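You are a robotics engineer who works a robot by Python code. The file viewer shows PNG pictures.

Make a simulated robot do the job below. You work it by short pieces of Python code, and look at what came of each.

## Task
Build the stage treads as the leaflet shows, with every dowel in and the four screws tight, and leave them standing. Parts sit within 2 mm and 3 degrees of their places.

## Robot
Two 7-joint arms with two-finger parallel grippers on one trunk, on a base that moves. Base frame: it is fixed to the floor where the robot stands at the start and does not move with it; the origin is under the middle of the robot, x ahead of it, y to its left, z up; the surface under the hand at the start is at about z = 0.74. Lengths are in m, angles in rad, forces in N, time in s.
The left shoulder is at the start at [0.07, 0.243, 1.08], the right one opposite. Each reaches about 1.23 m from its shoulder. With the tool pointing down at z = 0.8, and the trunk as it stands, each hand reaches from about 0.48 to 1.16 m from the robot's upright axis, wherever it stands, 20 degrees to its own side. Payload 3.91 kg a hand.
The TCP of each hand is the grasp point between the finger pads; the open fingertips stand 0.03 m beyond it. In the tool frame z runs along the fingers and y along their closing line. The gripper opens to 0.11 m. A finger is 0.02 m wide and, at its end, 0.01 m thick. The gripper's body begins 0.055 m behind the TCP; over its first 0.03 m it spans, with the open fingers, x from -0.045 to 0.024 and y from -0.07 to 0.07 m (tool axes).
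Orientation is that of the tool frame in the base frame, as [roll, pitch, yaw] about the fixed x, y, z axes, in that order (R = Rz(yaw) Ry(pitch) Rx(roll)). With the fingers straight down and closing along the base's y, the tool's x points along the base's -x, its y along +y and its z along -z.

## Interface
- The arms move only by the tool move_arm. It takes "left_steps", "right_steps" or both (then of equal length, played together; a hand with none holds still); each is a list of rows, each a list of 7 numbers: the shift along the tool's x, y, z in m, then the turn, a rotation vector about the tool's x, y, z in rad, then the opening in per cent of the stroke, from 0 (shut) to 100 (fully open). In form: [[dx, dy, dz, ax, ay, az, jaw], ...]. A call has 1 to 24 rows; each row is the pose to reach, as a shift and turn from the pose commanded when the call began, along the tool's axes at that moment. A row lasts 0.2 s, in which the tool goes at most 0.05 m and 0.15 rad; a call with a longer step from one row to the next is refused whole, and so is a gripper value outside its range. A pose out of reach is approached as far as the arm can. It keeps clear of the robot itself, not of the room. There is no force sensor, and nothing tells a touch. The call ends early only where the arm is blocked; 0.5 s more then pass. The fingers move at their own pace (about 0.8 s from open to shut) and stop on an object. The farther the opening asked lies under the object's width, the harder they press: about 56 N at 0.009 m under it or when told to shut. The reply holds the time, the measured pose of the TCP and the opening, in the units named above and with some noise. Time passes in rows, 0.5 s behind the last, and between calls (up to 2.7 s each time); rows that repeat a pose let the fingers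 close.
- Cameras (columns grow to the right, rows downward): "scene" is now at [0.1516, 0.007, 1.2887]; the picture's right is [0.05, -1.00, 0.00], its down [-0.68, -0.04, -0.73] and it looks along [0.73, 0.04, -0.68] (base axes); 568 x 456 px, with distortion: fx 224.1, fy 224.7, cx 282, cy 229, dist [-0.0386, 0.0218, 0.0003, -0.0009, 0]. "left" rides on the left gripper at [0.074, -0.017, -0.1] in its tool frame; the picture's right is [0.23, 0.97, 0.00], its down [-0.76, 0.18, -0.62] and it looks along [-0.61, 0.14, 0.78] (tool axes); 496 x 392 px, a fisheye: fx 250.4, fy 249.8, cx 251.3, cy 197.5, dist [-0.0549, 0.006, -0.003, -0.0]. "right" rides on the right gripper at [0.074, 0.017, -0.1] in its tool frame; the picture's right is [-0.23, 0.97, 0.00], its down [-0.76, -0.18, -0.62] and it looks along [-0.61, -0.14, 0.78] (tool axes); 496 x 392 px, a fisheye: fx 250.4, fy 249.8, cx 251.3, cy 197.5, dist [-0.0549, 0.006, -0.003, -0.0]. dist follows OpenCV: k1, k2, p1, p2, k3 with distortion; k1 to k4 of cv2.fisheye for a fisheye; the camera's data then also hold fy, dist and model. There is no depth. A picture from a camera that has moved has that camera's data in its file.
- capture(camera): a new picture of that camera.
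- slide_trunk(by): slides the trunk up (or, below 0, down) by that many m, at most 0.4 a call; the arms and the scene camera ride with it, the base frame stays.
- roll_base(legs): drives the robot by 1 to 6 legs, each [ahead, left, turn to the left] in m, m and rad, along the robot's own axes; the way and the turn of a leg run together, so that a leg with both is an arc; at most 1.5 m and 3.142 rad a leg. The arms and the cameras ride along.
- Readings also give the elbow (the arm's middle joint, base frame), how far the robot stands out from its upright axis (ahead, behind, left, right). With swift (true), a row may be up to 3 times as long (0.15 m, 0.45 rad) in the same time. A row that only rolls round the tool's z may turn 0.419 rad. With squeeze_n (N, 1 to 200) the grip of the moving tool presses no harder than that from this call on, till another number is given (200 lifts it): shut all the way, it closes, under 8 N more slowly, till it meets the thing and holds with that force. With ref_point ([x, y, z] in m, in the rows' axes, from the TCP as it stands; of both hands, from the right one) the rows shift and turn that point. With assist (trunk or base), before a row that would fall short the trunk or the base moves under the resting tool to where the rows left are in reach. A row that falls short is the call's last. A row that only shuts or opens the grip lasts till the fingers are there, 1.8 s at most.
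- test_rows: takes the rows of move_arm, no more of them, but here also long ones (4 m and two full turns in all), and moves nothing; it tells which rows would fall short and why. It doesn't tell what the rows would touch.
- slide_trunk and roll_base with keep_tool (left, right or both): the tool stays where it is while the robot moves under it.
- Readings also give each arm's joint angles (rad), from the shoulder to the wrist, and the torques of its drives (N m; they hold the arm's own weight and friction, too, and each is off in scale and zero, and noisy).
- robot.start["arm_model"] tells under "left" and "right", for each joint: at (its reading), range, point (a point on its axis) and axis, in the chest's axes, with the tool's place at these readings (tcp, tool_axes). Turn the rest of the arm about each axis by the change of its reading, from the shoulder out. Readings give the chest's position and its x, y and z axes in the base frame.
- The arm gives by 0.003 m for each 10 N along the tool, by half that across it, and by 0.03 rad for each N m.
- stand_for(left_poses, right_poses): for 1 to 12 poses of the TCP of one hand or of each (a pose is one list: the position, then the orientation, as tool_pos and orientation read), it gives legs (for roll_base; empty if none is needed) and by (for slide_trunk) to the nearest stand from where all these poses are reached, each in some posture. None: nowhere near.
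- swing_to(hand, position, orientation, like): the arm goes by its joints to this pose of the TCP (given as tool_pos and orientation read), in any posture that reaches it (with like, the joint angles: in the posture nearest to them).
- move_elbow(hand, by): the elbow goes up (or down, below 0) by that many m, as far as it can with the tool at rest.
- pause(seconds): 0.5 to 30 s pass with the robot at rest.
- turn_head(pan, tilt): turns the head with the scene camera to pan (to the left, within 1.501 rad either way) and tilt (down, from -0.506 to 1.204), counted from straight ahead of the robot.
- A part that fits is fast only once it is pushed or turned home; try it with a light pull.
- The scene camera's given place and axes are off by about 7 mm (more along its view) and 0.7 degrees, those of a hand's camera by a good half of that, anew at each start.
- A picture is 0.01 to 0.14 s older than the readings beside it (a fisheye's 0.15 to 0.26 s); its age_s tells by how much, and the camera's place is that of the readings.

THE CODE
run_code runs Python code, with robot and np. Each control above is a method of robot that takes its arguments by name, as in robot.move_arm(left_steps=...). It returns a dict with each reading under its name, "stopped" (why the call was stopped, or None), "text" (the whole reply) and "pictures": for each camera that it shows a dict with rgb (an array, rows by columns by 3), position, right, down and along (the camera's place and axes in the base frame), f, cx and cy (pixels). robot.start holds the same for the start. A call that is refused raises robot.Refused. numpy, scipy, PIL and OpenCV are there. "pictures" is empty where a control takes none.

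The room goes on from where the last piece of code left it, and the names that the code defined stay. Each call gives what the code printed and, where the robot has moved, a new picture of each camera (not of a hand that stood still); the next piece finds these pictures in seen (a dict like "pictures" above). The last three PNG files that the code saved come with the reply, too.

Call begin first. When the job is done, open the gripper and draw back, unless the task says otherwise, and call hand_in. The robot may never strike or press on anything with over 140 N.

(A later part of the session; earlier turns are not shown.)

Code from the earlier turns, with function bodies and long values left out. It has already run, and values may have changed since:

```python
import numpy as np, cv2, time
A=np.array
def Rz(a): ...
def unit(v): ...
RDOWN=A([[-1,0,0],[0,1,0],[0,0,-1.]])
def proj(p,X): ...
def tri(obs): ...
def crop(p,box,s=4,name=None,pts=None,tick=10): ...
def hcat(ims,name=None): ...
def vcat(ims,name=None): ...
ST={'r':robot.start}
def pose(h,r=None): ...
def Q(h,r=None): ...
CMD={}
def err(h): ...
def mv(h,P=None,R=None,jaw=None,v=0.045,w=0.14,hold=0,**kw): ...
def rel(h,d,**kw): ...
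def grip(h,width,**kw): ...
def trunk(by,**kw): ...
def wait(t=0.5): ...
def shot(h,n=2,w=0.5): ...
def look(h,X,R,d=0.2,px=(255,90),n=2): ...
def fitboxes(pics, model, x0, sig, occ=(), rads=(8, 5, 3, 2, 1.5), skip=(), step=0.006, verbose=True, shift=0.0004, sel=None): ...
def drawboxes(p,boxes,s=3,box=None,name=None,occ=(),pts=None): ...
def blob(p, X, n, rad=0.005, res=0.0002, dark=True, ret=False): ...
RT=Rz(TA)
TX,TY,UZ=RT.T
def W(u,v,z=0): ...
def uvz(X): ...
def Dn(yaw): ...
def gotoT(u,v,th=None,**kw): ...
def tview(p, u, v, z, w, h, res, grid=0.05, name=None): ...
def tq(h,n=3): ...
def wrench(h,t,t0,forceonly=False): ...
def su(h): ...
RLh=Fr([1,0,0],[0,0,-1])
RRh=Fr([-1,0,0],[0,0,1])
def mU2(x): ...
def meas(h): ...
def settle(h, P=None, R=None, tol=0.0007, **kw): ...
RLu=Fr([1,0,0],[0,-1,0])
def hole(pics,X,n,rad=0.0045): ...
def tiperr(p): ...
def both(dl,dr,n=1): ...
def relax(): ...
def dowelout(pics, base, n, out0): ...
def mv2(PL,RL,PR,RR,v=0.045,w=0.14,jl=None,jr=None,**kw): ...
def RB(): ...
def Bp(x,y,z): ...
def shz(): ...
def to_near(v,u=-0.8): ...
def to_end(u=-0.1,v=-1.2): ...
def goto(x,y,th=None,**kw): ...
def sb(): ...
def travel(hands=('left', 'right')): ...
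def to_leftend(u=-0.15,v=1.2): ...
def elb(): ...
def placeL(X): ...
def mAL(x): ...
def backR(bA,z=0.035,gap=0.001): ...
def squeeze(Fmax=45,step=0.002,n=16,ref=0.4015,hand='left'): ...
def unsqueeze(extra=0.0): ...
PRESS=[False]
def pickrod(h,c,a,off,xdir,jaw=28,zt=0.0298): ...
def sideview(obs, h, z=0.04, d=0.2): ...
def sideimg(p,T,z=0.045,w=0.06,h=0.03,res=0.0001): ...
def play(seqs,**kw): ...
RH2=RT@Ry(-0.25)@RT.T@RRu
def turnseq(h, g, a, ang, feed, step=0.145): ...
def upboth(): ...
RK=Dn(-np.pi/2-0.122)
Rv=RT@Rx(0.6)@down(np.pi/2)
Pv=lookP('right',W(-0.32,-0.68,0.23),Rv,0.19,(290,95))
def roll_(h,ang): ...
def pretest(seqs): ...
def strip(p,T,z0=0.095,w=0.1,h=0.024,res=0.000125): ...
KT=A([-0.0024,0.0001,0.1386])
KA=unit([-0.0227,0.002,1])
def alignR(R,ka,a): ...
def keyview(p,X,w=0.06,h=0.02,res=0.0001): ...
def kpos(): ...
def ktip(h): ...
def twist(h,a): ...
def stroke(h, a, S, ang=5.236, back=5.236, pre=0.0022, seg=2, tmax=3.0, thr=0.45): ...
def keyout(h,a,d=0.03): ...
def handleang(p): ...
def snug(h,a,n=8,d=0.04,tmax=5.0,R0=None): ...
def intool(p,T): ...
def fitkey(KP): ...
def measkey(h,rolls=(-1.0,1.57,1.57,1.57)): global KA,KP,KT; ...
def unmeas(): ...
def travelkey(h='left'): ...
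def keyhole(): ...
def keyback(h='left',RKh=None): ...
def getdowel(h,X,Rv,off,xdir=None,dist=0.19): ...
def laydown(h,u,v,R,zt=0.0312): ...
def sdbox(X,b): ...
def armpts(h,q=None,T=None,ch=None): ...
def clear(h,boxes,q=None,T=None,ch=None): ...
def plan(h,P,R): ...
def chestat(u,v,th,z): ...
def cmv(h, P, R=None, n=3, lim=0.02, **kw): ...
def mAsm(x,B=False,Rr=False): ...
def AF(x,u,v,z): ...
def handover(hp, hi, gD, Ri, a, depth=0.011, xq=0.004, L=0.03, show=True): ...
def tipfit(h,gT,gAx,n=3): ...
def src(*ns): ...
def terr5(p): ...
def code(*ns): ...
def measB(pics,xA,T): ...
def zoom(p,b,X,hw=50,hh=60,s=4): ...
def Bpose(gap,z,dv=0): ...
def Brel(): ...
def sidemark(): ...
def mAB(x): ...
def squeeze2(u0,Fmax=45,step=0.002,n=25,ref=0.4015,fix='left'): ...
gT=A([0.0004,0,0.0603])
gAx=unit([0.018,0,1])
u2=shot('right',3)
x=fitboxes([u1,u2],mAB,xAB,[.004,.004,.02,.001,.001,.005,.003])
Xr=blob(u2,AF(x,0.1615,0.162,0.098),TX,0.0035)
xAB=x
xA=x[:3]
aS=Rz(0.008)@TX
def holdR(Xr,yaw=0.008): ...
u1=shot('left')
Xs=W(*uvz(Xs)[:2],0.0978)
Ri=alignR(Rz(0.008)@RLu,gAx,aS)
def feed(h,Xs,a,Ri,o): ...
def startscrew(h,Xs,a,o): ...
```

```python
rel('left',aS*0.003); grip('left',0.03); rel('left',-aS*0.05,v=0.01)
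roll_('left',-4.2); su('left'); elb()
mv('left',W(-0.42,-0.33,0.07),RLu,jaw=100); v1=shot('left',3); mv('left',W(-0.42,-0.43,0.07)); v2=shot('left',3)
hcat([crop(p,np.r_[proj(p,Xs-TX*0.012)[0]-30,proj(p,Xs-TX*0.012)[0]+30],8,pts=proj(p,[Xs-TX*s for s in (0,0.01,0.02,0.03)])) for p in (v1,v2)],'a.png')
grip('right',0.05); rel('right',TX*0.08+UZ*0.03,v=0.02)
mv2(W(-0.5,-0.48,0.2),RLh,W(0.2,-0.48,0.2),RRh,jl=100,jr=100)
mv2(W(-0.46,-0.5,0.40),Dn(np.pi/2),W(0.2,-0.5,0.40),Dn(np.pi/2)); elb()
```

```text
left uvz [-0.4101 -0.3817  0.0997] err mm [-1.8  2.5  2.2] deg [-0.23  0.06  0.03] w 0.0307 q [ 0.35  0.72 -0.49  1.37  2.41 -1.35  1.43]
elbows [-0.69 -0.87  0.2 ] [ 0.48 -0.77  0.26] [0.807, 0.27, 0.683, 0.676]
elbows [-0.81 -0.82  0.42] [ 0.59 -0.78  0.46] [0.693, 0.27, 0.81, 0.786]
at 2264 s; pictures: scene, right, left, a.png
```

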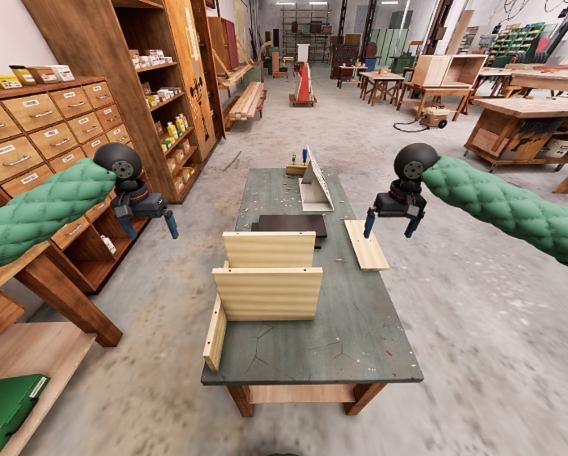

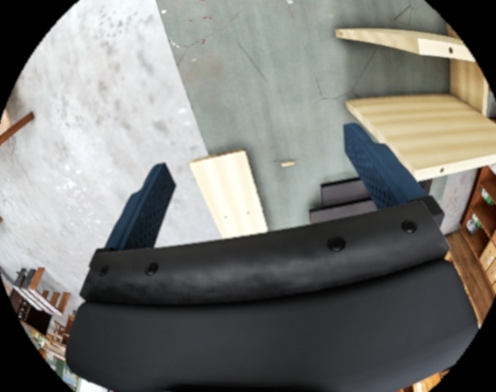

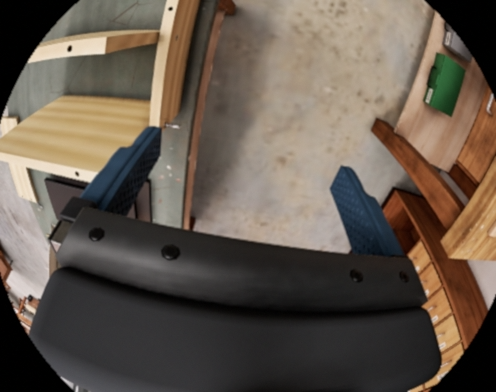

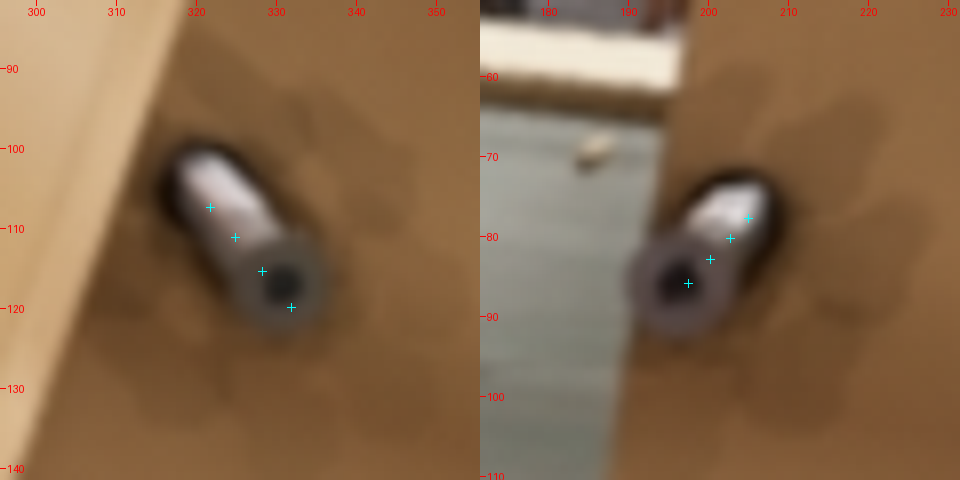

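```python
travel(); elb(); to_near(0.45); sb()
trunk(-0.08)
w1=look('left',W(0.004,0.657,0.13),Dn(0),0.26,(250,110),3)
mv('left',W(0,0.66,0.29),Dn(-np.pi/2),jaw=45); w2=look('left',W(0.004,0.657,0.13),Dn(-np.pi/2),0.26,(250,110),3); su('left')
KX,e=tri([(p,proj(p,blob(p,W(0.006,0.6564,0.136),UZ,0.005,dark=False))[0]) for p in (w1,w2)]); print(uvz(KX),e,[uvz(blob(p,W(0.006,0.6564,0.136),UZ,0.005,dark=False)) for p in (w1,w2)])
hcat([tview(p,0.004,0.657,0.136,0.12,0.12,0.00025,0.02) for p in (w1,w2)],'a.png');
```

```text
elbows [-0.8  -0.8   0.53] [ 0.61 -0.82  0.55] [0.663, 0.27, 0.793, 0.798]
base uv [-0.805  0.44 ] th 0.018 shz 1.416
left uvz [0.0045 0.6637 0.2761] err mm [0.2 0.8 0.5] deg [ 0.    0.21 -0.02] w 0.0491 q [ 1.16  0.74 -1.23  1.7   1.28 -1.66 -0.69]
[0.0063 0.6562 0.1359] [array([-0.09,  0.09]), array([-0.09, -0.1 ])] [array([0.0062, 0.6562, 0.136 ]), array([0.0064, 0.6561, 0.136 ])]
at 2297 s; pictures: scene, right, left, a.png
```

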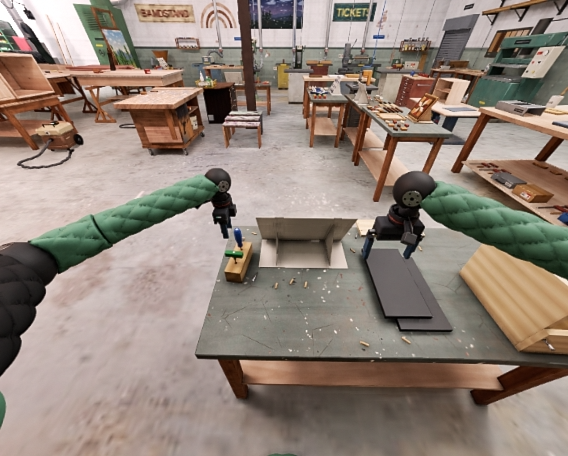

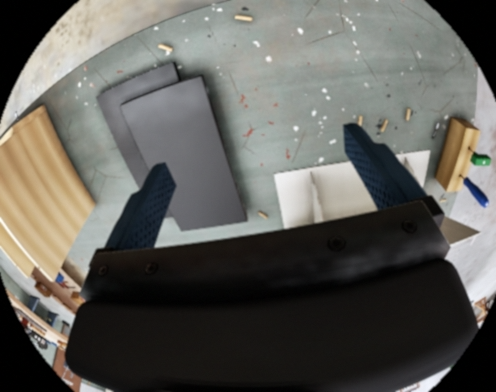

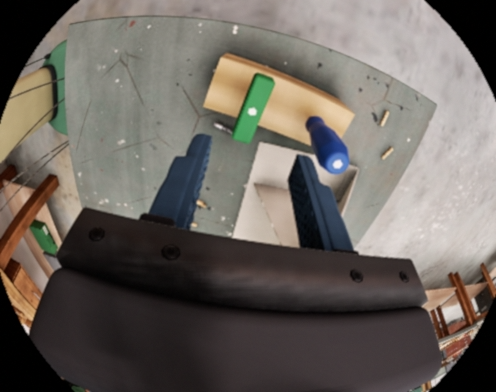

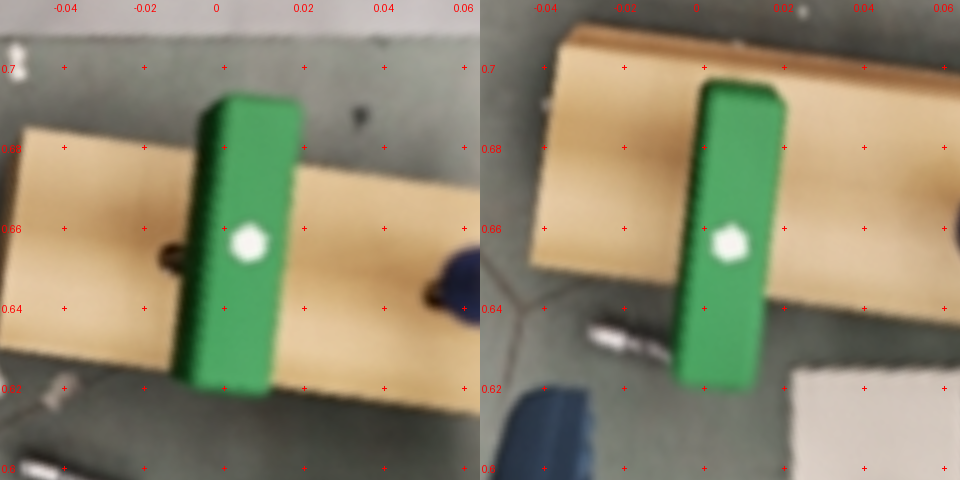

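```python
def getkey(h,KX,yaw):
    global RK
    RK=Dn(yaw); PK=W(*uvz(KX)[:2],0.145)
    settle(h,PK+UZ*0.04,RK,jaw=38); mv(h,PK,v=0.008); su(h); grip(h,0); su(h)
    rel(h,UZ*0.03,v=0.008); su(h); rel(h,UZ*0.09,v=0.015)
getkey('left',KX,-np.pi/2-0.10); w3=shot('left',3); h0=handleang(w3); print(h0)
mv('left',W(-0.15,0.6,0.33)); mv('left',Bp(0.6,0.3,0.42),RB()@RDOWN)
mv('right',W(-0.25,0.15,0.25),Dn(0),jaw=100)
gD=getdowel('right',W(-0.305,0.155),Dn(0),0.012); su('right')
```

```text
left uvz [0.0056 0.6557 0.1456] err mm [-0.7 -0.5  0.6] deg [-0.08 -0.26  0.1 ] w 0.0426 q [ 1.05  0.7  -1.3   1.61  1.17 -1.5  -0.82]
left uvz [0.0055 0.6559 0.1458] err mm [-0.8 -0.3  0.8] deg [-0.07 -0.08 -0.3 ] w 0.0208 q [ 1.05  0.7  -1.3   1.6   1.17 -1.5  -0.82]
left uvz [0.0065 0.6544 0.1749] err mm [ 0.2 -1.8 -0.1] deg [ 0.14  0.25 -0.13] w 0.0208 q [ 1.08  0.7  -1.29  1.62  1.2  -1.54 -0.82]
-1.6988751586472324
dowel [-0.3064  0.156   0.004 ] [0.4  0.92 0.  ] [0.0304 0.0084]
right uvz [-0.3103  0.1463  0.03  ] err mm [0.9 1.4 0.2] deg [ 0.3  -0.03  0.02] w 0.0060 q [ 0.72  1.11 -1.43  2.15  0.89 -1.26 -0.03]
held [-0.011   0.0003  0.0258] w 0.006
right uvz [-0.3095  0.1449  0.1025] err mm [ 1.7 -0.1  2.7] deg [ 0.41 -0.21  0.13] w 0.0060 q [ 0.79  1.16 -1.4   2.25  0.98 -1.34 -0.02]
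at 2323 s; pictures: scene, right, left
```

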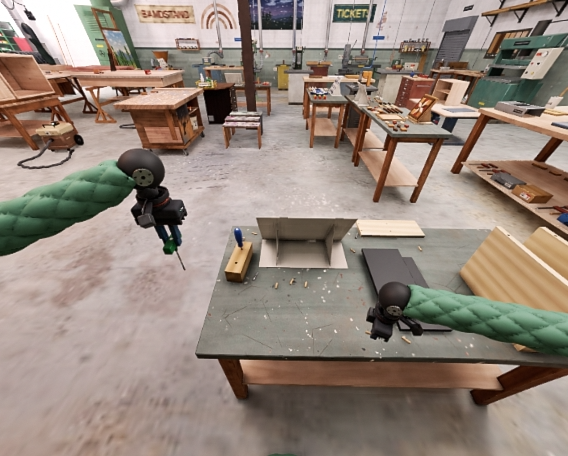

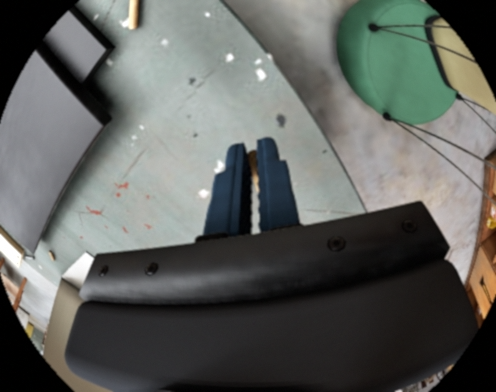

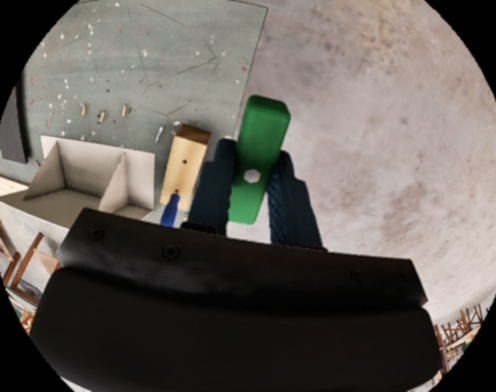

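```python
mv('right',W(-0.28,0.15,0.3)); travelkey(); to_end(-0.1,-1.27); sb()
mv('left',W(-0.5,-0.62,0.47),RLh); mv('left',W(-0.5,-0.66,0.33),RLu)
trunk(1.28-shz(),keep_tool='both')
laydown('right',0.3,-0.69,Dn(np.pi/2)); mv('right',W(0.15,-0.66,0.4),jaw=100)
mv('left',W(-0.48,-0.68,0.23)); mv('left',W(-0.345,-0.68,0.23))
mv('right',W(-0.05,-0.72,0.38),Rv); mv('right',Pv+0.075*TX,Rv)
measkey('left').save('a.png')
```

```text
hands z 0.5339 0.4667000000000001
elbows [-0.49  1.16  0.59] [-0.48 -0.27  0.58] [0.661, 0.27, 0.804, 0.802]
base uv [-0.102 -1.268] th 1.558 shz 1.421
key n 36 res mm 0.41 ends [0.1402 0.1394 0.14   0.1394] bias [0.0005 0.0025]
KT [ 0.001  -0.0001  0.1397] KA [-0.0019  0.0017  1.    ]
at 2389 s; pictures: scene, right, left, a.png
```

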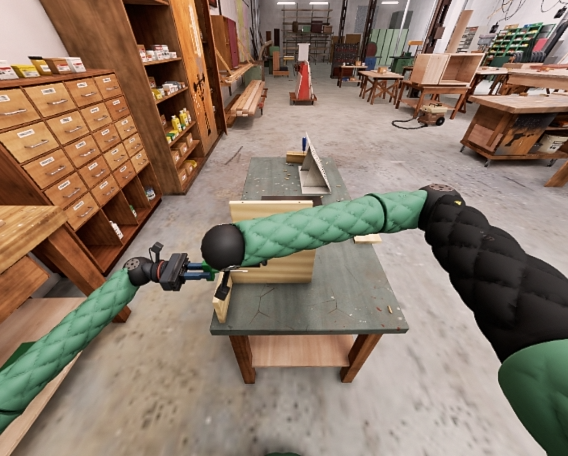

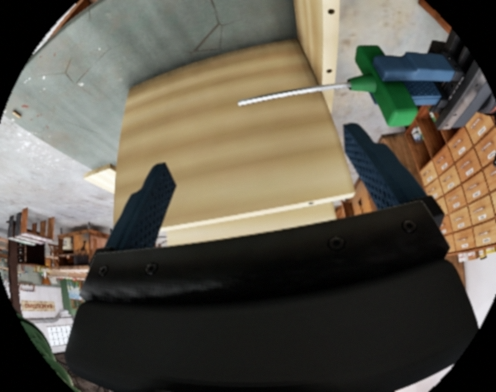

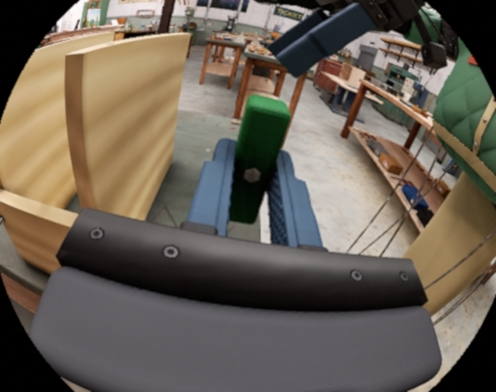

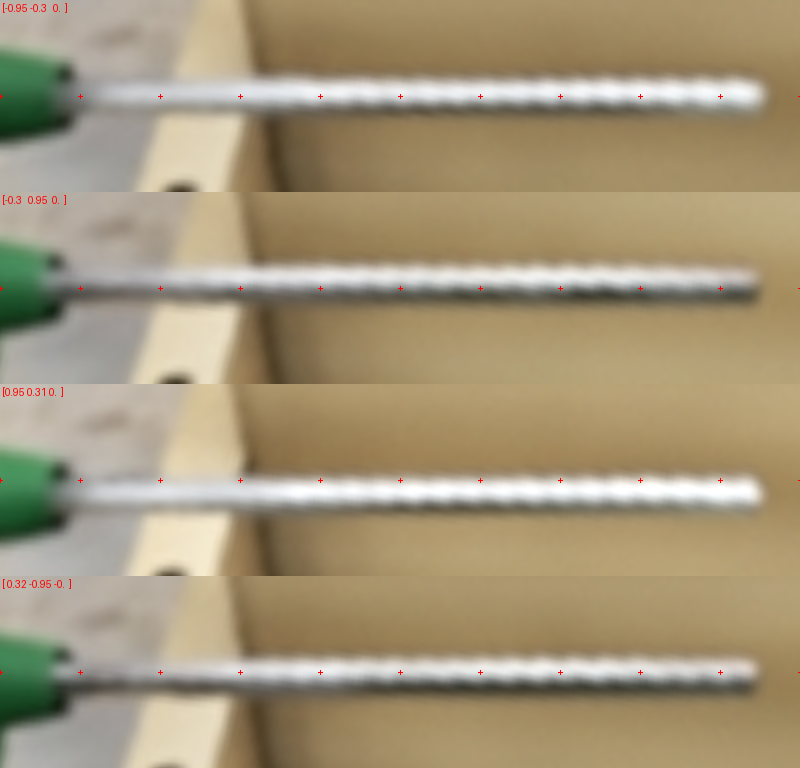

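```python
mv('right',W(-0.05,-0.72,0.38)); mv('right',W(0.15,-0.62,0.36),Dn(np.pi/2)); mv('right',W(0.2,-0.52,0.22),RRh,jaw=35)
mv('left',W(-0.53,-0.66,0.23)); mv('left',W(-0.55,-0.5,0.15))
gotoT(-0.1,-1.115,keep_tool='both'); trunk(1.25-shz(),keep_tool='both'); sb()
cmv('right',Xr+TX*0.07+UZ*0.01,RH2); u2=shot('right',3); Xr=blob(u2,Xr,TX,0.0035); print(uvz(Xr)); holdR(Xr)
Rk=alignR(Rz(0.008)@RLu,KA,aS); hp=[]
for dv in (-0.06,0.06):
    mv('left',Xs-aS*0.05+TY*dv-UZ*0.035-Rk@KT,Rk); hp.append(shot('left',3))
Xh,e=hole(hp,Xs-aS*0.027,aS,0.0022); print(uvz(Xh),e,(Xh-Xs)@RT)
hcat([crop(p,np.r_[proj(p,Xh)[0]-20,proj(p,Xh)[0]+20],10,pts=proj(p,[Xh,Xs])) for p in hp],'a.png'); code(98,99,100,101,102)
```

```text
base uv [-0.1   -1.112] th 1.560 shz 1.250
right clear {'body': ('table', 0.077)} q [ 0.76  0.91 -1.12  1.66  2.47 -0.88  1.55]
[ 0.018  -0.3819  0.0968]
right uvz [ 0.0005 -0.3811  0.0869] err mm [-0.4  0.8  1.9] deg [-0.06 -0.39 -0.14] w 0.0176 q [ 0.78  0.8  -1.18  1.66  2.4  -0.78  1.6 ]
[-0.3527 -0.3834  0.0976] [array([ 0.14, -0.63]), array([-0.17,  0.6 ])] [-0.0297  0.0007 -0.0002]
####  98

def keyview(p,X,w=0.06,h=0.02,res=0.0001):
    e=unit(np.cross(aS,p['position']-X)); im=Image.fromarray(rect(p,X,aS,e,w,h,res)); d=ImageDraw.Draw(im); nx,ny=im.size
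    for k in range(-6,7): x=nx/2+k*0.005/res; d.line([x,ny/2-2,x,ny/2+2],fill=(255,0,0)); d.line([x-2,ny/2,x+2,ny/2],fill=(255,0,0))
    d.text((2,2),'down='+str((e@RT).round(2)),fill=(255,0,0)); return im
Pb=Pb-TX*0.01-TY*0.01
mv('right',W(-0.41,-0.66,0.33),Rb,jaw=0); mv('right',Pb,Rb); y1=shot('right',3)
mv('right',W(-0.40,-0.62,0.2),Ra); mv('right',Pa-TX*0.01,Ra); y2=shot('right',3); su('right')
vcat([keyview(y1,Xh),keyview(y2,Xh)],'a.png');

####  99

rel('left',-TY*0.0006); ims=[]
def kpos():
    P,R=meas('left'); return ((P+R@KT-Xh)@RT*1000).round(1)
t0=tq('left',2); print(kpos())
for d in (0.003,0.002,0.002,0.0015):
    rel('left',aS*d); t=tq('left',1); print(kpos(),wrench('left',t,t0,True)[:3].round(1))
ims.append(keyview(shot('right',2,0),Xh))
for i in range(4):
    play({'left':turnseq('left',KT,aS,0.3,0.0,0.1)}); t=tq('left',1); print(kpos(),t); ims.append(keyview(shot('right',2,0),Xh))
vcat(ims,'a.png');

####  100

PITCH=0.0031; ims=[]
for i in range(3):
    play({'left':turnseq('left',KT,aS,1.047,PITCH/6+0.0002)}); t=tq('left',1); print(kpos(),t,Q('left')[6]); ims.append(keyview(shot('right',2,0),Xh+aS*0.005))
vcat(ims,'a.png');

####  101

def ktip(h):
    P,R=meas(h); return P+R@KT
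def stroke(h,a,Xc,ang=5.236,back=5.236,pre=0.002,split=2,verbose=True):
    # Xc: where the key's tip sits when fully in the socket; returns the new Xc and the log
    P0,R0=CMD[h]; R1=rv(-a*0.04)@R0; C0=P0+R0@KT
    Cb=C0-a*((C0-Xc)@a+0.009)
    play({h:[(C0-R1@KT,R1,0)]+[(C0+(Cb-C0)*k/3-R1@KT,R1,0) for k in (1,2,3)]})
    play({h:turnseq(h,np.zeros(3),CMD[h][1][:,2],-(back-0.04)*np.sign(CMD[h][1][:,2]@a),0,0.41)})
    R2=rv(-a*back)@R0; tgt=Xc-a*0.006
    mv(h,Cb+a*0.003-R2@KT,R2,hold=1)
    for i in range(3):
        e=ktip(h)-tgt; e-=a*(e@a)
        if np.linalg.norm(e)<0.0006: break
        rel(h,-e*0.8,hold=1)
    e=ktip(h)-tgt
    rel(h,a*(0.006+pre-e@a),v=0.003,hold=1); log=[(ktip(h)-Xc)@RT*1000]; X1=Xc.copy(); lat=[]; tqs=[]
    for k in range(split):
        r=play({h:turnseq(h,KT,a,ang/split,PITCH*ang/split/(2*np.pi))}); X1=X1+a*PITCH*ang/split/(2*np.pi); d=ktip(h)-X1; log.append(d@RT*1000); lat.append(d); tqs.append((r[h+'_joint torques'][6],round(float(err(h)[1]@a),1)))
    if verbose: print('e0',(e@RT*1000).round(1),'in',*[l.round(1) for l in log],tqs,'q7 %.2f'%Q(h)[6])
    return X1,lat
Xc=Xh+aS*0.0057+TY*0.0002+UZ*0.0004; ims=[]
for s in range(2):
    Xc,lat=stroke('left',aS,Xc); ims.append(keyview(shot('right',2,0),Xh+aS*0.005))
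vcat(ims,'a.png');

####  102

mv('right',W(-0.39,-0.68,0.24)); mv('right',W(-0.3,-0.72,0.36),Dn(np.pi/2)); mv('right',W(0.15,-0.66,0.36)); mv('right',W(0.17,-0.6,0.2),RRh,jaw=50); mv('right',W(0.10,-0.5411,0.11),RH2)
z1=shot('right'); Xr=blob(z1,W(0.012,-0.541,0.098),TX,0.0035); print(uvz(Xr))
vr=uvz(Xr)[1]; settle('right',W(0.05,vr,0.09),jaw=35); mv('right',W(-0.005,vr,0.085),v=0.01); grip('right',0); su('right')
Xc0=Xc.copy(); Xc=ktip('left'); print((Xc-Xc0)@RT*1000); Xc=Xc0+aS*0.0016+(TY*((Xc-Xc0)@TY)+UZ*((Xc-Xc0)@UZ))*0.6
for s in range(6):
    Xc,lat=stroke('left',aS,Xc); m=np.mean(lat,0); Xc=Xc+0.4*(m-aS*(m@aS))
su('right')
at 2416 s; pictures: scene, right, left, a.png
```

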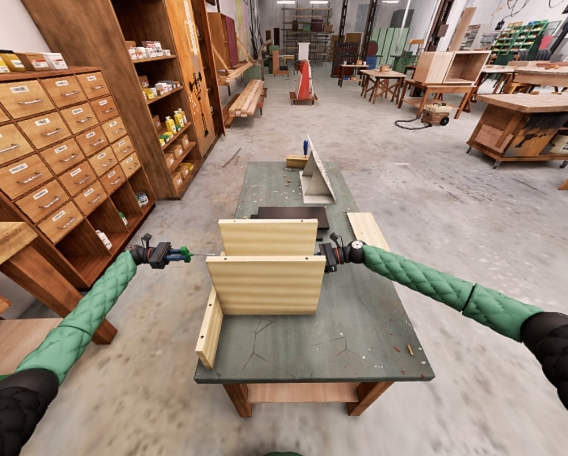

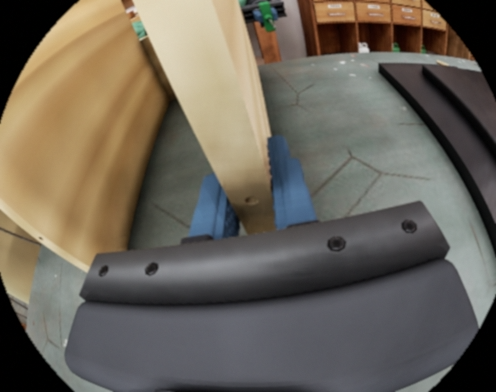

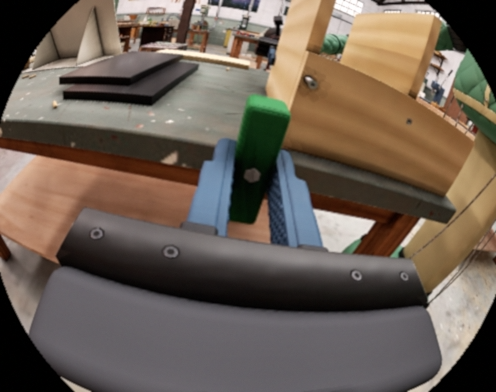

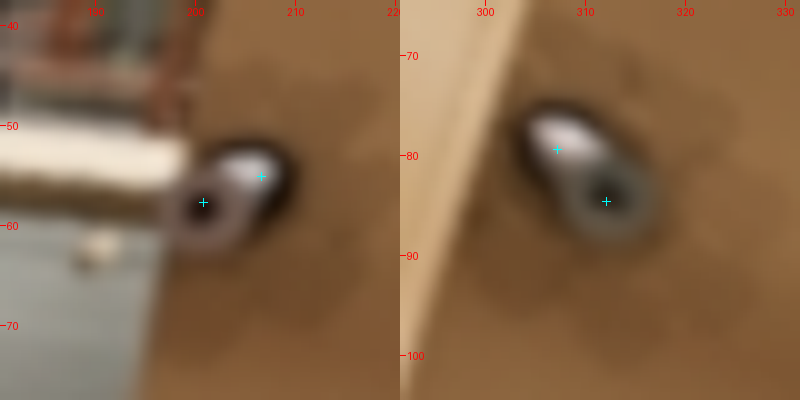

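```python
S={'X':W(-0.348,-0.3836,0.098),'out':0.028}
mv('left',S['X']-aS*0.03-Rk@KT,Rk); q7=Q('left')[6]; print(q7); roll_('left',q7+2.45); Rend=CMD['left'][1]; mv('left',S['X']-aS*0.012-Rend@KT,Rend); su('left')
ok=stroke('left',aS,S); su('left'); su('right'); elb()
```

```text
1.543
left uvz [-0.4993 -0.3852  0.1004] err mm [0.4 0.5 1.9] deg [-0.21  0.2  -0.03] w 0.0207 q [ 0.27  0.39  0.23  1.42  1.92 -1.82 -2.22]
in [-1.6  0.2 -0.9] end [ 2.8 -0.1  0.1] twist [0.1, 0.4, 0.1, 0.2, 0.3, 0.4] out 28.0 w 0.0207 q7 -2.24
left uvz [-0.4853 -0.3838  0.0983] err mm [1.4 1.4 1.1] deg [-0.44 -0.06 -0.26] w 0.0207 q [ 0.26  0.44  0.14  1.43  1.99 -1.74 -2.24]
right uvz [ 0.0007 -0.3815  0.0867] err mm [-0.3  0.4  1.7] deg [-0.07 -0.05 -0.26] w 0.0176 q [ 0.78  0.8  -1.18  1.66  2.4  -0.77  1.6 ]
elbows [-0.57 -0.88  0.05] [ 0.51 -0.76  0.24] [0.793, 0.27, 0.635, 0.701]
at 2448 s; pictures: scene, left
```

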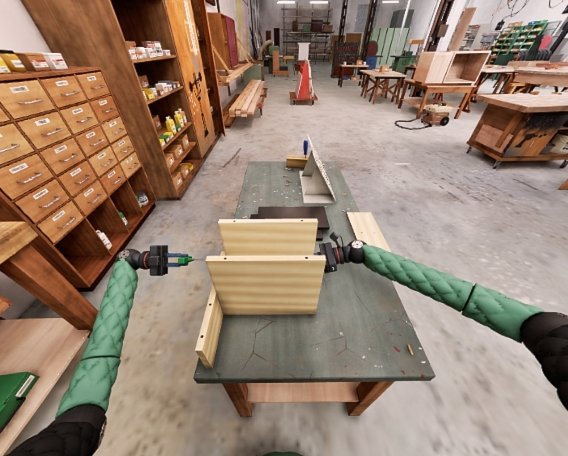

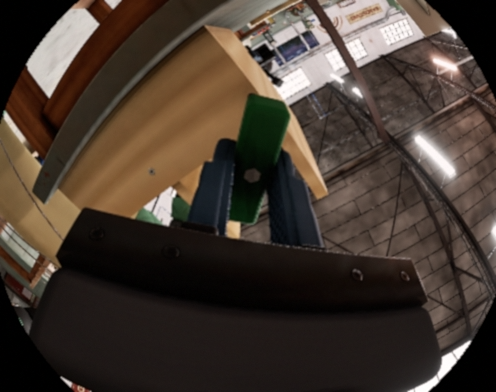

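```python
def lookscrew(h,a,Xs,out,Rk,dvs=(-0.09,0.09),dz=0.03):
    ps=[]
    for dv in dvs:
        mv(h,Xs-a*0.045+TY*dv-UZ*dz-Rk@KT,Rk); ps.append(shot(h,3))
    Xh,e=hole(ps,Xs-a*out,a,0.0022); print('head',uvz(Xh),e,(Xh-Xs)@RT)
    return Xh,ps
Rend=keyout('left',aS); roll_('left',-3.8)
ps=[]
for dv in (-0.06,0.06):
    mv('left',Xs-aS*0.05+TY*dv-UZ*0.035-Rk@KT,Rk); ps.append(shot('left',3))
Xh2,e=hole(ps,Xs-aS*0.027,aS,0.0022); print(uvz(Xh2),e,(Xh2-Xs)@RT)
vcat([hcat([crop(p,np.r_[proj(p,Xh)[0]-15,proj(p,Xh)[0]+15],12,pts=proj(p,[Xs-aS*s for s in (0,0.01,0.02,0.03)])) for p in pp]) for pp in (hp,ps)],'a.png');
```

```text
[-0.3507 -0.3832  0.0978] [array([ 0.07, -0.29]), array([-0.08,  0.28])] [-0.0277  0.0009 -0.    ]
at 2455 s; pictures: scene, left, a.png
```

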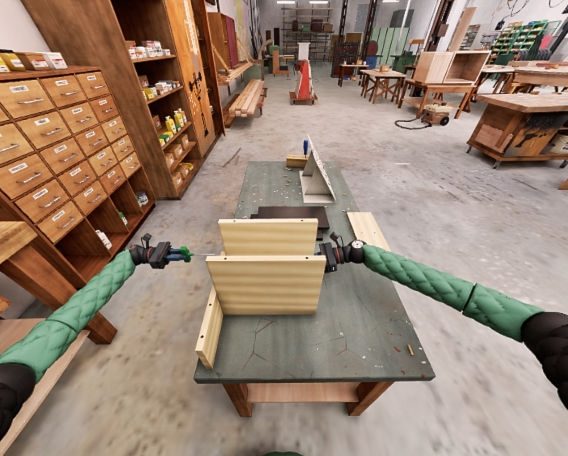

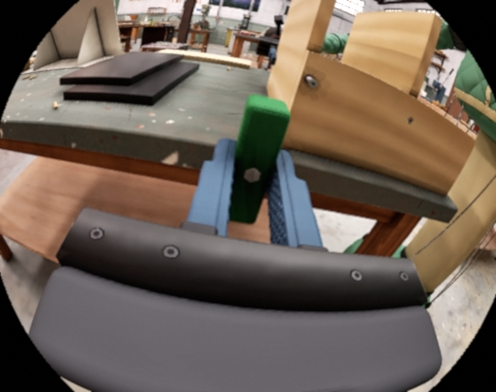

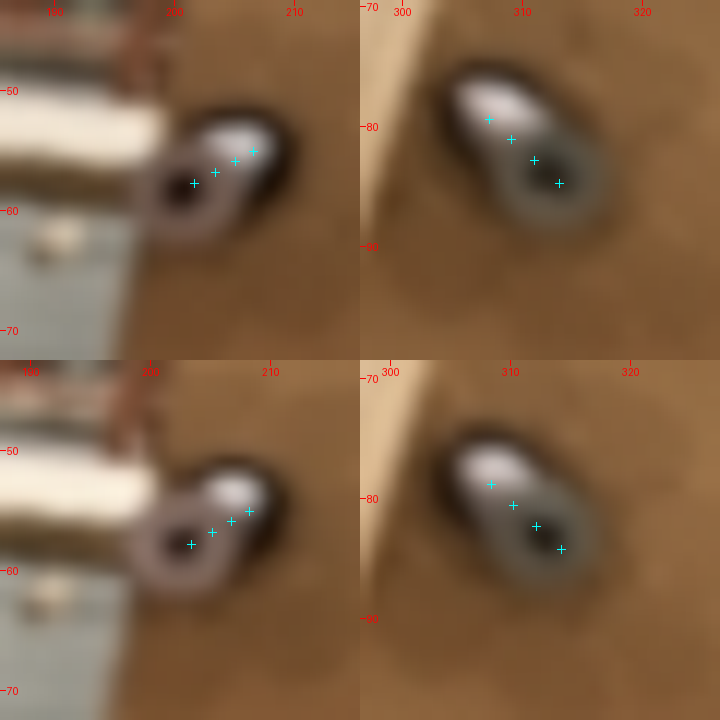

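```python
S={'X':W(-0.3458,-0.3836,0.098),'out':0.0255}
mv('left',S['X']-aS*0.03-Rk@KT,Rk); roll_('left',4.0); Rend=CMD['left'][1]; mv('left',S['X']-aS*0.012-Rend@KT,Rend)
for i in range(4): stroke('left',aS,S,thr=-1 if i<2 else 0.35)
su('right'); print(uvz(S['X']))
```

```text
in [ 0.8 -0.7 -0.6] end [ 3.8 -0.8 -0.3] twist [0.6, 0.4, 0.3] out 23.0 w 0.0207 q7 -2.23
in [ 0.7 -0.1  0.8] end [3.6 0.1 1.2] twist [1.0, 0.4, 0.3] out 20.5 w 0.0207 q7 -2.23
in [ 0.4  0.6 -0.8] end [2.8 0.4 0. ] twist [0.6, 0.5, 0.6] out 17.9 w 0.0207 q7 -2.22
in [ 1.2 -0.6  0.6] end [ 4.2 -0.3 -0.2] twist [1.0, 0.4, 0.0] out 15.4 w 0.0207 q7 -2.23
right uvz [ 0.0009 -0.3815  0.0865] err mm [-0.1  0.4  1.5] deg [ 0.29 -0.39 -0.34] w 0.0176 q [ 0.78  0.8  -1.18  1.66  2.39 -0.77  1.6 ]
[-0.3357 -0.384   0.098 ]
at 2526 s; pictures: scene, left
```

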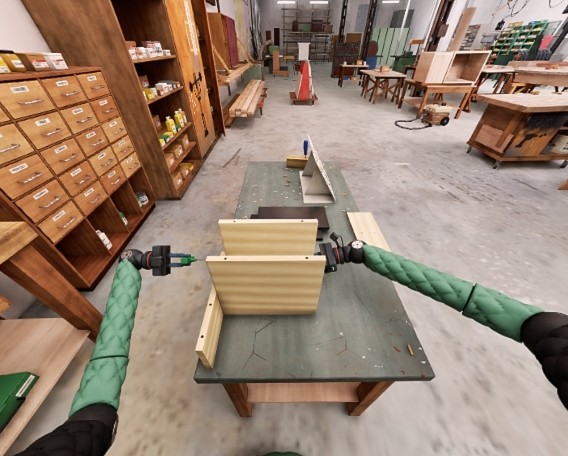

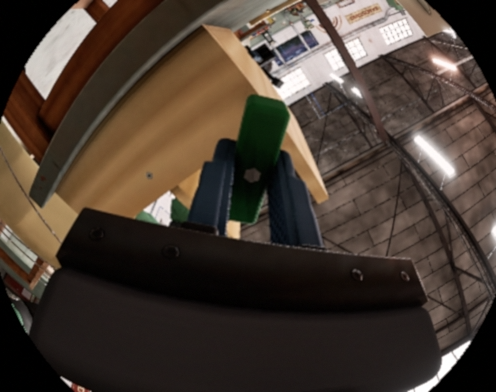

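```python
print(tq('left',2))
def chk(h,a,Xs,out,Rk,o,rollb=-3.8):
    Rend=keyout(h,a); roll_(h,rollb); ps=[]
    for dv in (-0.09,0.09):
        mv(h,Xs-a*0.035+TY*dv-UZ*0.035-Rk@KT,Rk); ps.append(shot(h,3))
    Xh2,e=hole(ps,Xs-a*out,a,0.0022); print('head',uvz(Xh2),e,(Xh2-Xs)@RT)
    return Xh2,ps
Xh2,ps=chk('left',aS,Xs,0.015,Rk,'right')
x=fitboxes(ps,mAB,xAB,[.004,.004,.02,.0003,.0003,.001,.001]); print(x,uvz(AF(x,-0.1795,0.162,0.098)))
hcat([crop(p,np.r_[proj(p,Xh2)[0]-15,proj(p,Xh2)[0]+15],14,pts=proj(p,[Xs-aS*s for s in (0,0.01,0.02,0.03)])) for p in ps],'a.png');
```

```text
[31.855 18.115  2.72  19.99   0.375  0.395 -0.295]
head [-0.3389 -0.3832  0.0977] [array([ 0.03, -0.15]), array([-0.04,  0.14])] [-0.0159  0.001  -0.0001]
n 723 med|r| 0.21 inl 0.94 shifts mm [-0.  -0.1 -0.5  0.   0.1 -0.4]
[-0.1429 -0.5449  0.0033  0.0004  0.0004 -0.0036  0.0011] [-0.3229 -0.3835  0.098 ]
at 2535 s; pictures: scene, left, a.png
```

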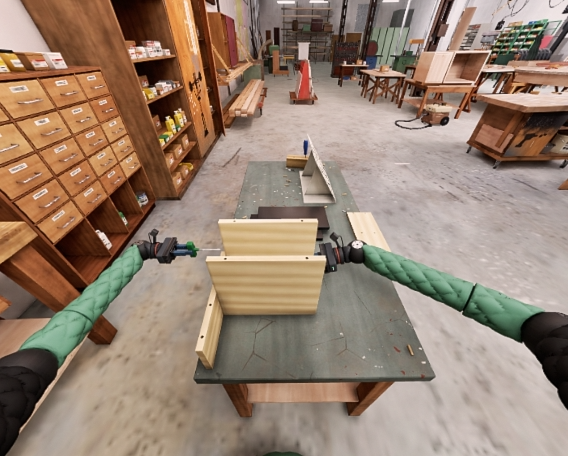

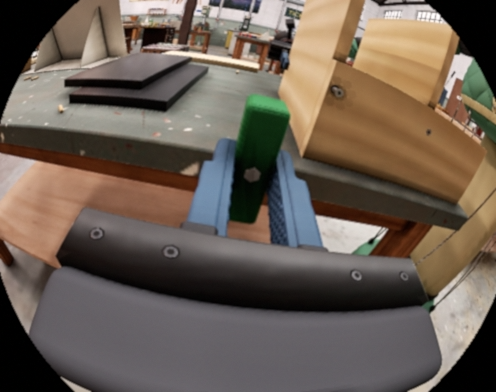

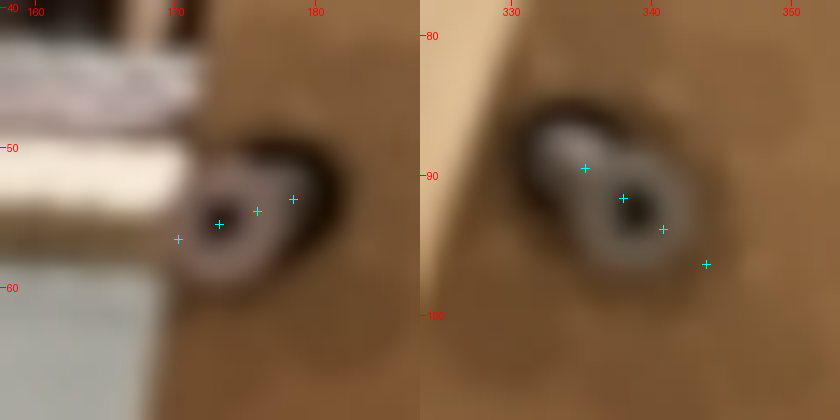

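```python
def rekey(h,a,S,Rk,roll=4.0):
    mv(h,S['X']-a*0.03-Rk@KT,Rk); roll_(h,roll); Rend=CMD[h][1]; mv(h,S['X']-a*0.012-Rend@KT,Rend)
rekey('left',aS,S,Rk)
for i in range(4):
    stroke('left',aS,S,thr=0.35,seg=4,tmax=2.7); print('t7 %.2f'%tq('left',1)[6])
su('right'); print(uvz(S['X']))
```

```text
in [ 0.8  0.9 -0.4] end [ 3.8  0.4 -0.3] twist [1.2, 0.8, 1.2, 1.2, 1.0] out 12.9 w 0.0207 q7 -2.21
t7 -0.36
in [-0.1  0.4 -0.7] end [ 3.9 -0.3  0.8] twist [1.3, 0.6, 0.9, 0.5, 0.4] out 10.4 w 0.0208 q7 -2.23
t7 -0.47
in [-2.3  0.2 -1. ] end [ 4.3 -0.2  0.4] twist [0.2, 0.3, 0.2, 1.2, 1.5, 1.1] out 9.3 w 0.0207 q7 -2.22
t7 -0.40
in [2.4 0.7 1.6] end [ 4.8 -0.6  0.7] twist [1.1, 0.5, -0.3, -0.1, 0.3] out 6.8 w 0.0208 q7 -2.23
t7 -0.41
right uvz [ 0.0011 -0.3817  0.085 ] err mm [0.1 0.1 0. ] deg [ 0.31 -0.27 -0.16] w 0.0176 q [ 0.78  0.8  -1.18  1.66  2.39 -0.77  1.6 ]
[-0.3271 -0.3827  0.0983]
at 2619 s; pictures: scene, left
```

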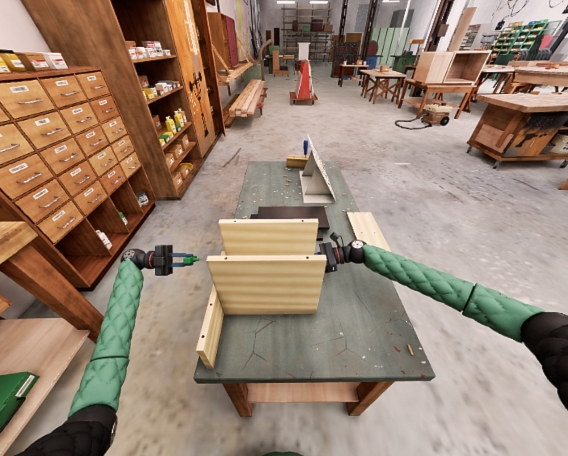

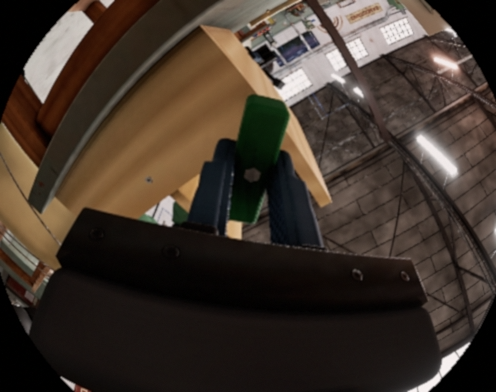

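```python
Xh2,ps=chk('left',aS,Xs,0.006,Rk,'right')
x=fitboxes(ps,mAB,x,[.004,.004,.02,.0003,.0003,.001,.001]); Xs=AF(x,-0.1795,0.162,0.098); print(x,uvz(Xs))
hcat([crop(p,np.r_[proj(p,Xh2)[0]-15,proj(p,Xh2)[0]+15],14,pts=proj(p,[Xs-aS*s for s in (0,0.01)])) for p in ps],'a.png');
```

```text
head [-0.33   -0.3825  0.0976] [array([ 0.16, -0.76]), array([-0.22,  0.72])] [-0.007   0.0016 -0.0002]
n 725 med|r| 0.22 inl 0.92 shifts mm [-0.1  0.1 -1.1  0.2 -0.1 -0.3]
[-0.1406 -0.5438  0.0068  0.0003  0.0002 -0.0033  0.0009] [-0.3212 -0.383   0.098 ]
at 2627 s; pictures: scene, left, a.png
```

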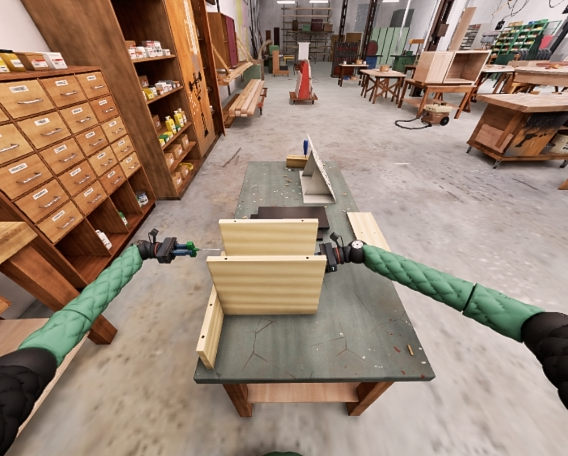

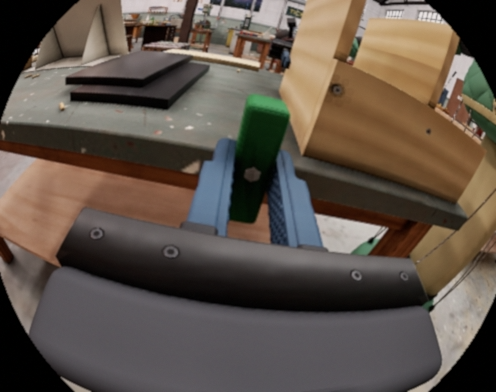

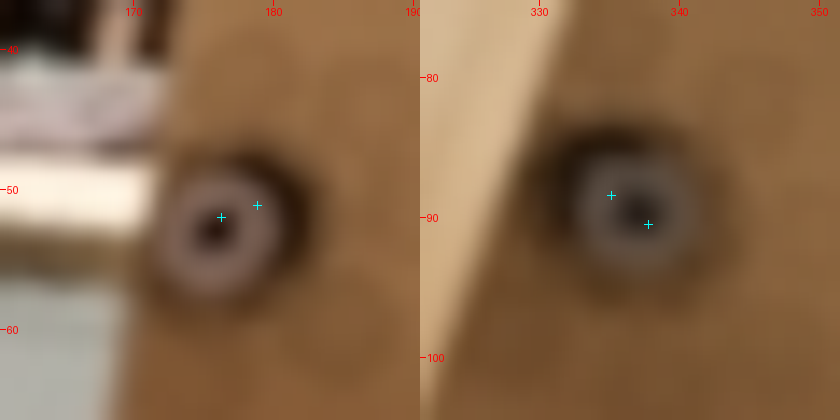

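```python
S={'X':W(-0.3252,-0.3828,0.098),'out':0.0075}
rekey('left',aS,S,Rk)
for i in range(3):
    stroke('left',aS,S,thr=0.35,seg=6 if i==0 else 14,tmax=2.7); print('t7 %.2f'%tq('left',1)[6])
    if S['done']<5.2: break
su('right'); print(uvz(S['X']),S)
```

```text
in [ 0.1 -0.7 -0.7] end [ 3.6 -0.5 -0.3] twist [1.8, 1.6, 1.6, 1.8, 1.8, 1.6, 1.7] out 5.0 w 0.0208 q7 -2.19
t7 -0.49
in [0.9 0.8 0.6] end [3.4 0.1 0.6] twist [1.9, 1.7, 1.8, 1.8, 1.5, 1.7, 1.6, 1.6, 1.7, 1.7, 1.9, 1.7, 1.7, 1.9, 2.0] out 2.5 w 0.0208 q7 -2.18
t7 -0.60
in [ 0.4  1.6 -0.6] end [3.  0.2 0.2] twist [2.1, 2.2, 1.9, 2.0, 1.9, 1.9, 1.7, 2.2, 1.9, 2.1, 2.0, 2.3, 2.2, 2.1, 1.9] out -0.1 w 0.0208 q7 -2.19
t7 -0.58
right uvz [ 0.0011 -0.3817  0.0851] err mm [0.1 0.1 0.1] deg [ 0.35 -0.15 -0.5 ] w 0.0176 q [ 0.78  0.8  -1.18  1.66  2.39 -0.77  1.6 ]
[-0.3176 -0.3817  0.0976] {'X': array([ 0.5111, -0.3507,  0.8378]), 'out': -7.240120638066921e-05, 'done': 5.236}
at 2695 s; pictures: scene, left
```

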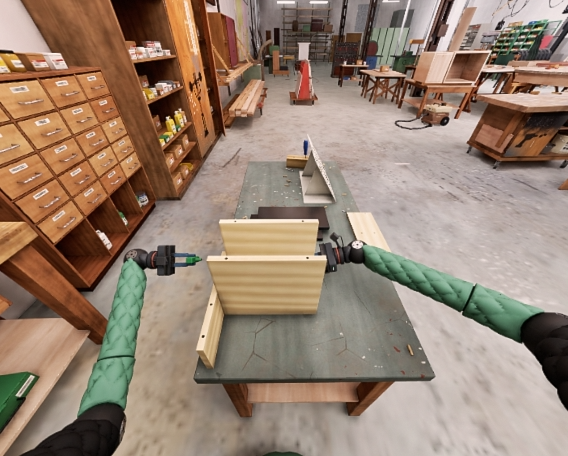

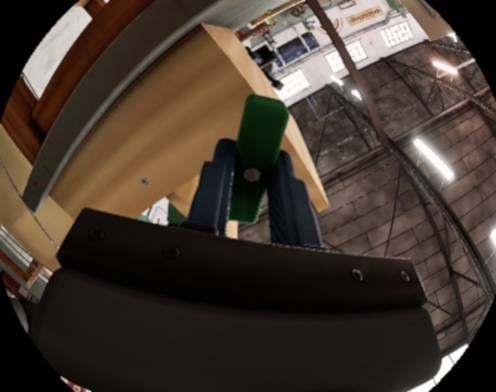

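```python
S['X'][:]=S['X']-TY*0.0005
stroke('left',aS,S,thr=0.6,seg=24,tmax=2.9); print('t7 %.2f'%tq('left',1)[6],S); su('left'); su('right')
```

```text
in [1.1 0.2 0.1] end [1.6 0.3 0.1] twist [2.5, 2.1, 1.9, 2.1, 2.0, 2.1, 2.3, 3.1] out -1.0 w 0.0211 q7 0.96
t7 -1.30 {'X': array([ 0.512 , -0.3511,  0.8378]), 'out': -0.0009557328917162442, 'done': 1.9103666666666665}
left uvz [-0.4554 -0.3801  0.0973] err mm [1.6 1.3 1.2] deg [-3.18  0.04 -0.29] w 0.0211 q [ 0.29  0.73 -0.28  1.46  2.33 -1.43  0.96]
right uvz [ 0.0005 -0.3815  0.0862] err mm [-0.5  0.4  1.2] deg [ 0.31 -0.21 -0.51] w 0.0176 q [ 0.78  0.8  -1.18  1.66  2.39 -0.77  1.6 ]
at 2710 s; pictures: scene, left
```

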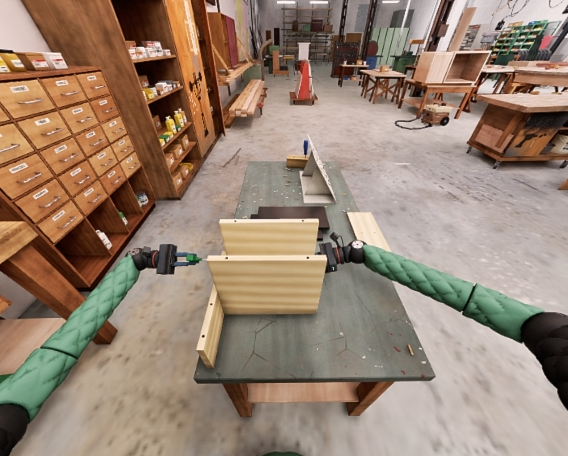

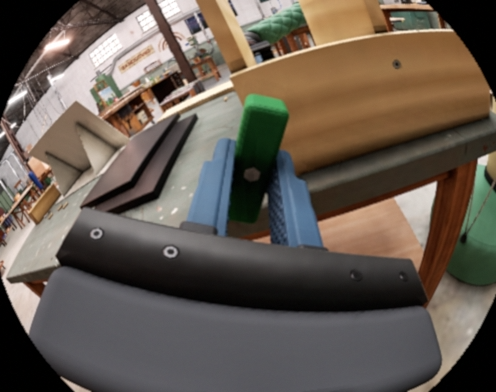

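```python
PRESS[0]=True; Rs0=meas('left')[1]; snug('left',aS,16,R0=Rs0,tmax=5.0); su('right'); su('left')
```

```text
hand 0.0 slip -2.2 key -2.1 twist 3.2 t7 -1.27 w 0.0211
hand 2.5 slip -2.2 key 0.2 twist 3.0 t7 -1.34 w 0.0212
hand 4.0 slip -2.4 key 1.6 twist 3.8 t7 -1.60 w 0.0213
hand 6.4 slip -2.6 key 3.8 twist 3.6 t7 -1.96 w 0.0213
hand 8.6 slip -2.6 key 6.0 twist 3.8 t7 -1.83 w 0.0213
hand 11.0 slip -3.0 key 8.0 twist 3.6 t7 -1.72 w 0.0216
hand 13.2 slip -3.3 key 9.9 twist 3.9 t7 -1.69 w 0.0223
hand 15.8 slip -4.3 key 11.5 twist 3.4 t7 -1.64 w 0.0226
hand 17.9 slip -5.4 key 12.6 twist 3.6 t7 -1.68 w 0.0233
hand 20.2 slip -6.0 key 14.2 twist 3.6 t7 -1.85 w 0.0235
hand 22.1 slip -7.1 key 15.0 twist 4.1 t7 -1.81 w 0.0235
hand 24.7 slip -8.0 key 16.8 twist 3.6 t7 -1.71 w 0.0243
hand 27.1 slip -9.3 key 17.8 twist 3.6 t7 -1.73 w 0.0248
hand 29.3 slip -10.4 key 18.9 twist 3.8 t7 -1.73 w 0.0256
hand 31.0 slip -11.1 key 19.9 twist 4.3 t7 -2.00 w 0.0255
hand 33.1 slip -10.6 key 22.5 twist 4.4 t7 -2.08 w 0.0262
right uvz [ 0.0008 -0.3817  0.0861] err mm [-0.2  0.2  1.1] deg [ 0.29 -0.5  -0.51] w 0.0180 q [ 0.78  0.8  -1.18  1.67  2.39 -0.77  1.6 ]
left uvz [-0.4538 -0.3815  0.0979] err mm [ 3.2 -0.3  1.2] deg [-4.39  0.   -0.05] w 0.0262 q [ 0.26  0.65 -0.17  1.46  2.23 -1.48  0.44]
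at 2734 s; pictures: scene, left
```

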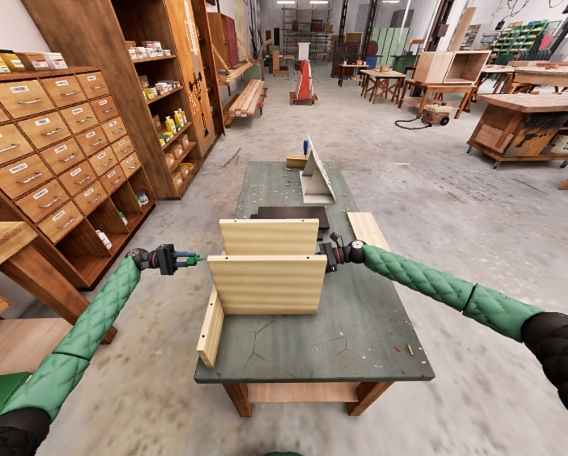

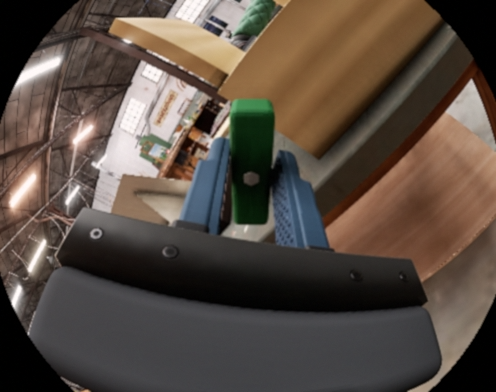

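```python
snug('left',aS,10,R0=Rs0,tmax=4.95); su('right'); su('left')
```

```text
hand 33.2 slip -11.6 key 21.6 twist 4.3 t7 -1.94 w 0.0263
hand 36.5 slip -13.5 key 23.0 twist 3.4 t7 -1.98 w 0.0267
hand 38.2 slip -15.4 key 22.9 twist 3.9 t7 -2.62 w 0.0277
hand 41.1 slip -16.6 key 24.5 twist 3.3 t7 -2.71 w 0.0283
hand 43.7 slip -16.7 key 27.0 twist 3.0 t7 -2.21 w 0.0279
hand 45.9 slip -16.4 key 29.5 twist 3.1 t7 -2.09 w 0.0282
hand 47.9 slip -17.5 key 30.4 twist 3.5 t7 -2.31 w 0.0288
hand 49.8 slip -17.6 key 32.2 twist 3.8 t7 -2.35 w 0.0289
hand 52.3 slip -19.2 key 33.2 twist 3.5 t7 -2.37 w 0.0295
hand 54.4 slip -19.3 key 35.0 twist 3.9 t7 -2.22 w 0.0296
right uvz [ 0.0007 -0.3816  0.0861] err mm [-0.3  0.3  1.1] deg [ 0.3  -0.33 -0.39] w 0.0180 q [ 0.78  0.8  -1.18  1.67  2.39 -0.77  1.6 ]
left uvz [-0.4544 -0.3808  0.0977] err mm [2.6 0.4 0.7] deg [-3.87  0.06  0.31] w 0.0296 q [ 0.25  0.6  -0.11  1.46  2.17 -1.52  0.09]
at 2749 s; pictures: scene, left
```

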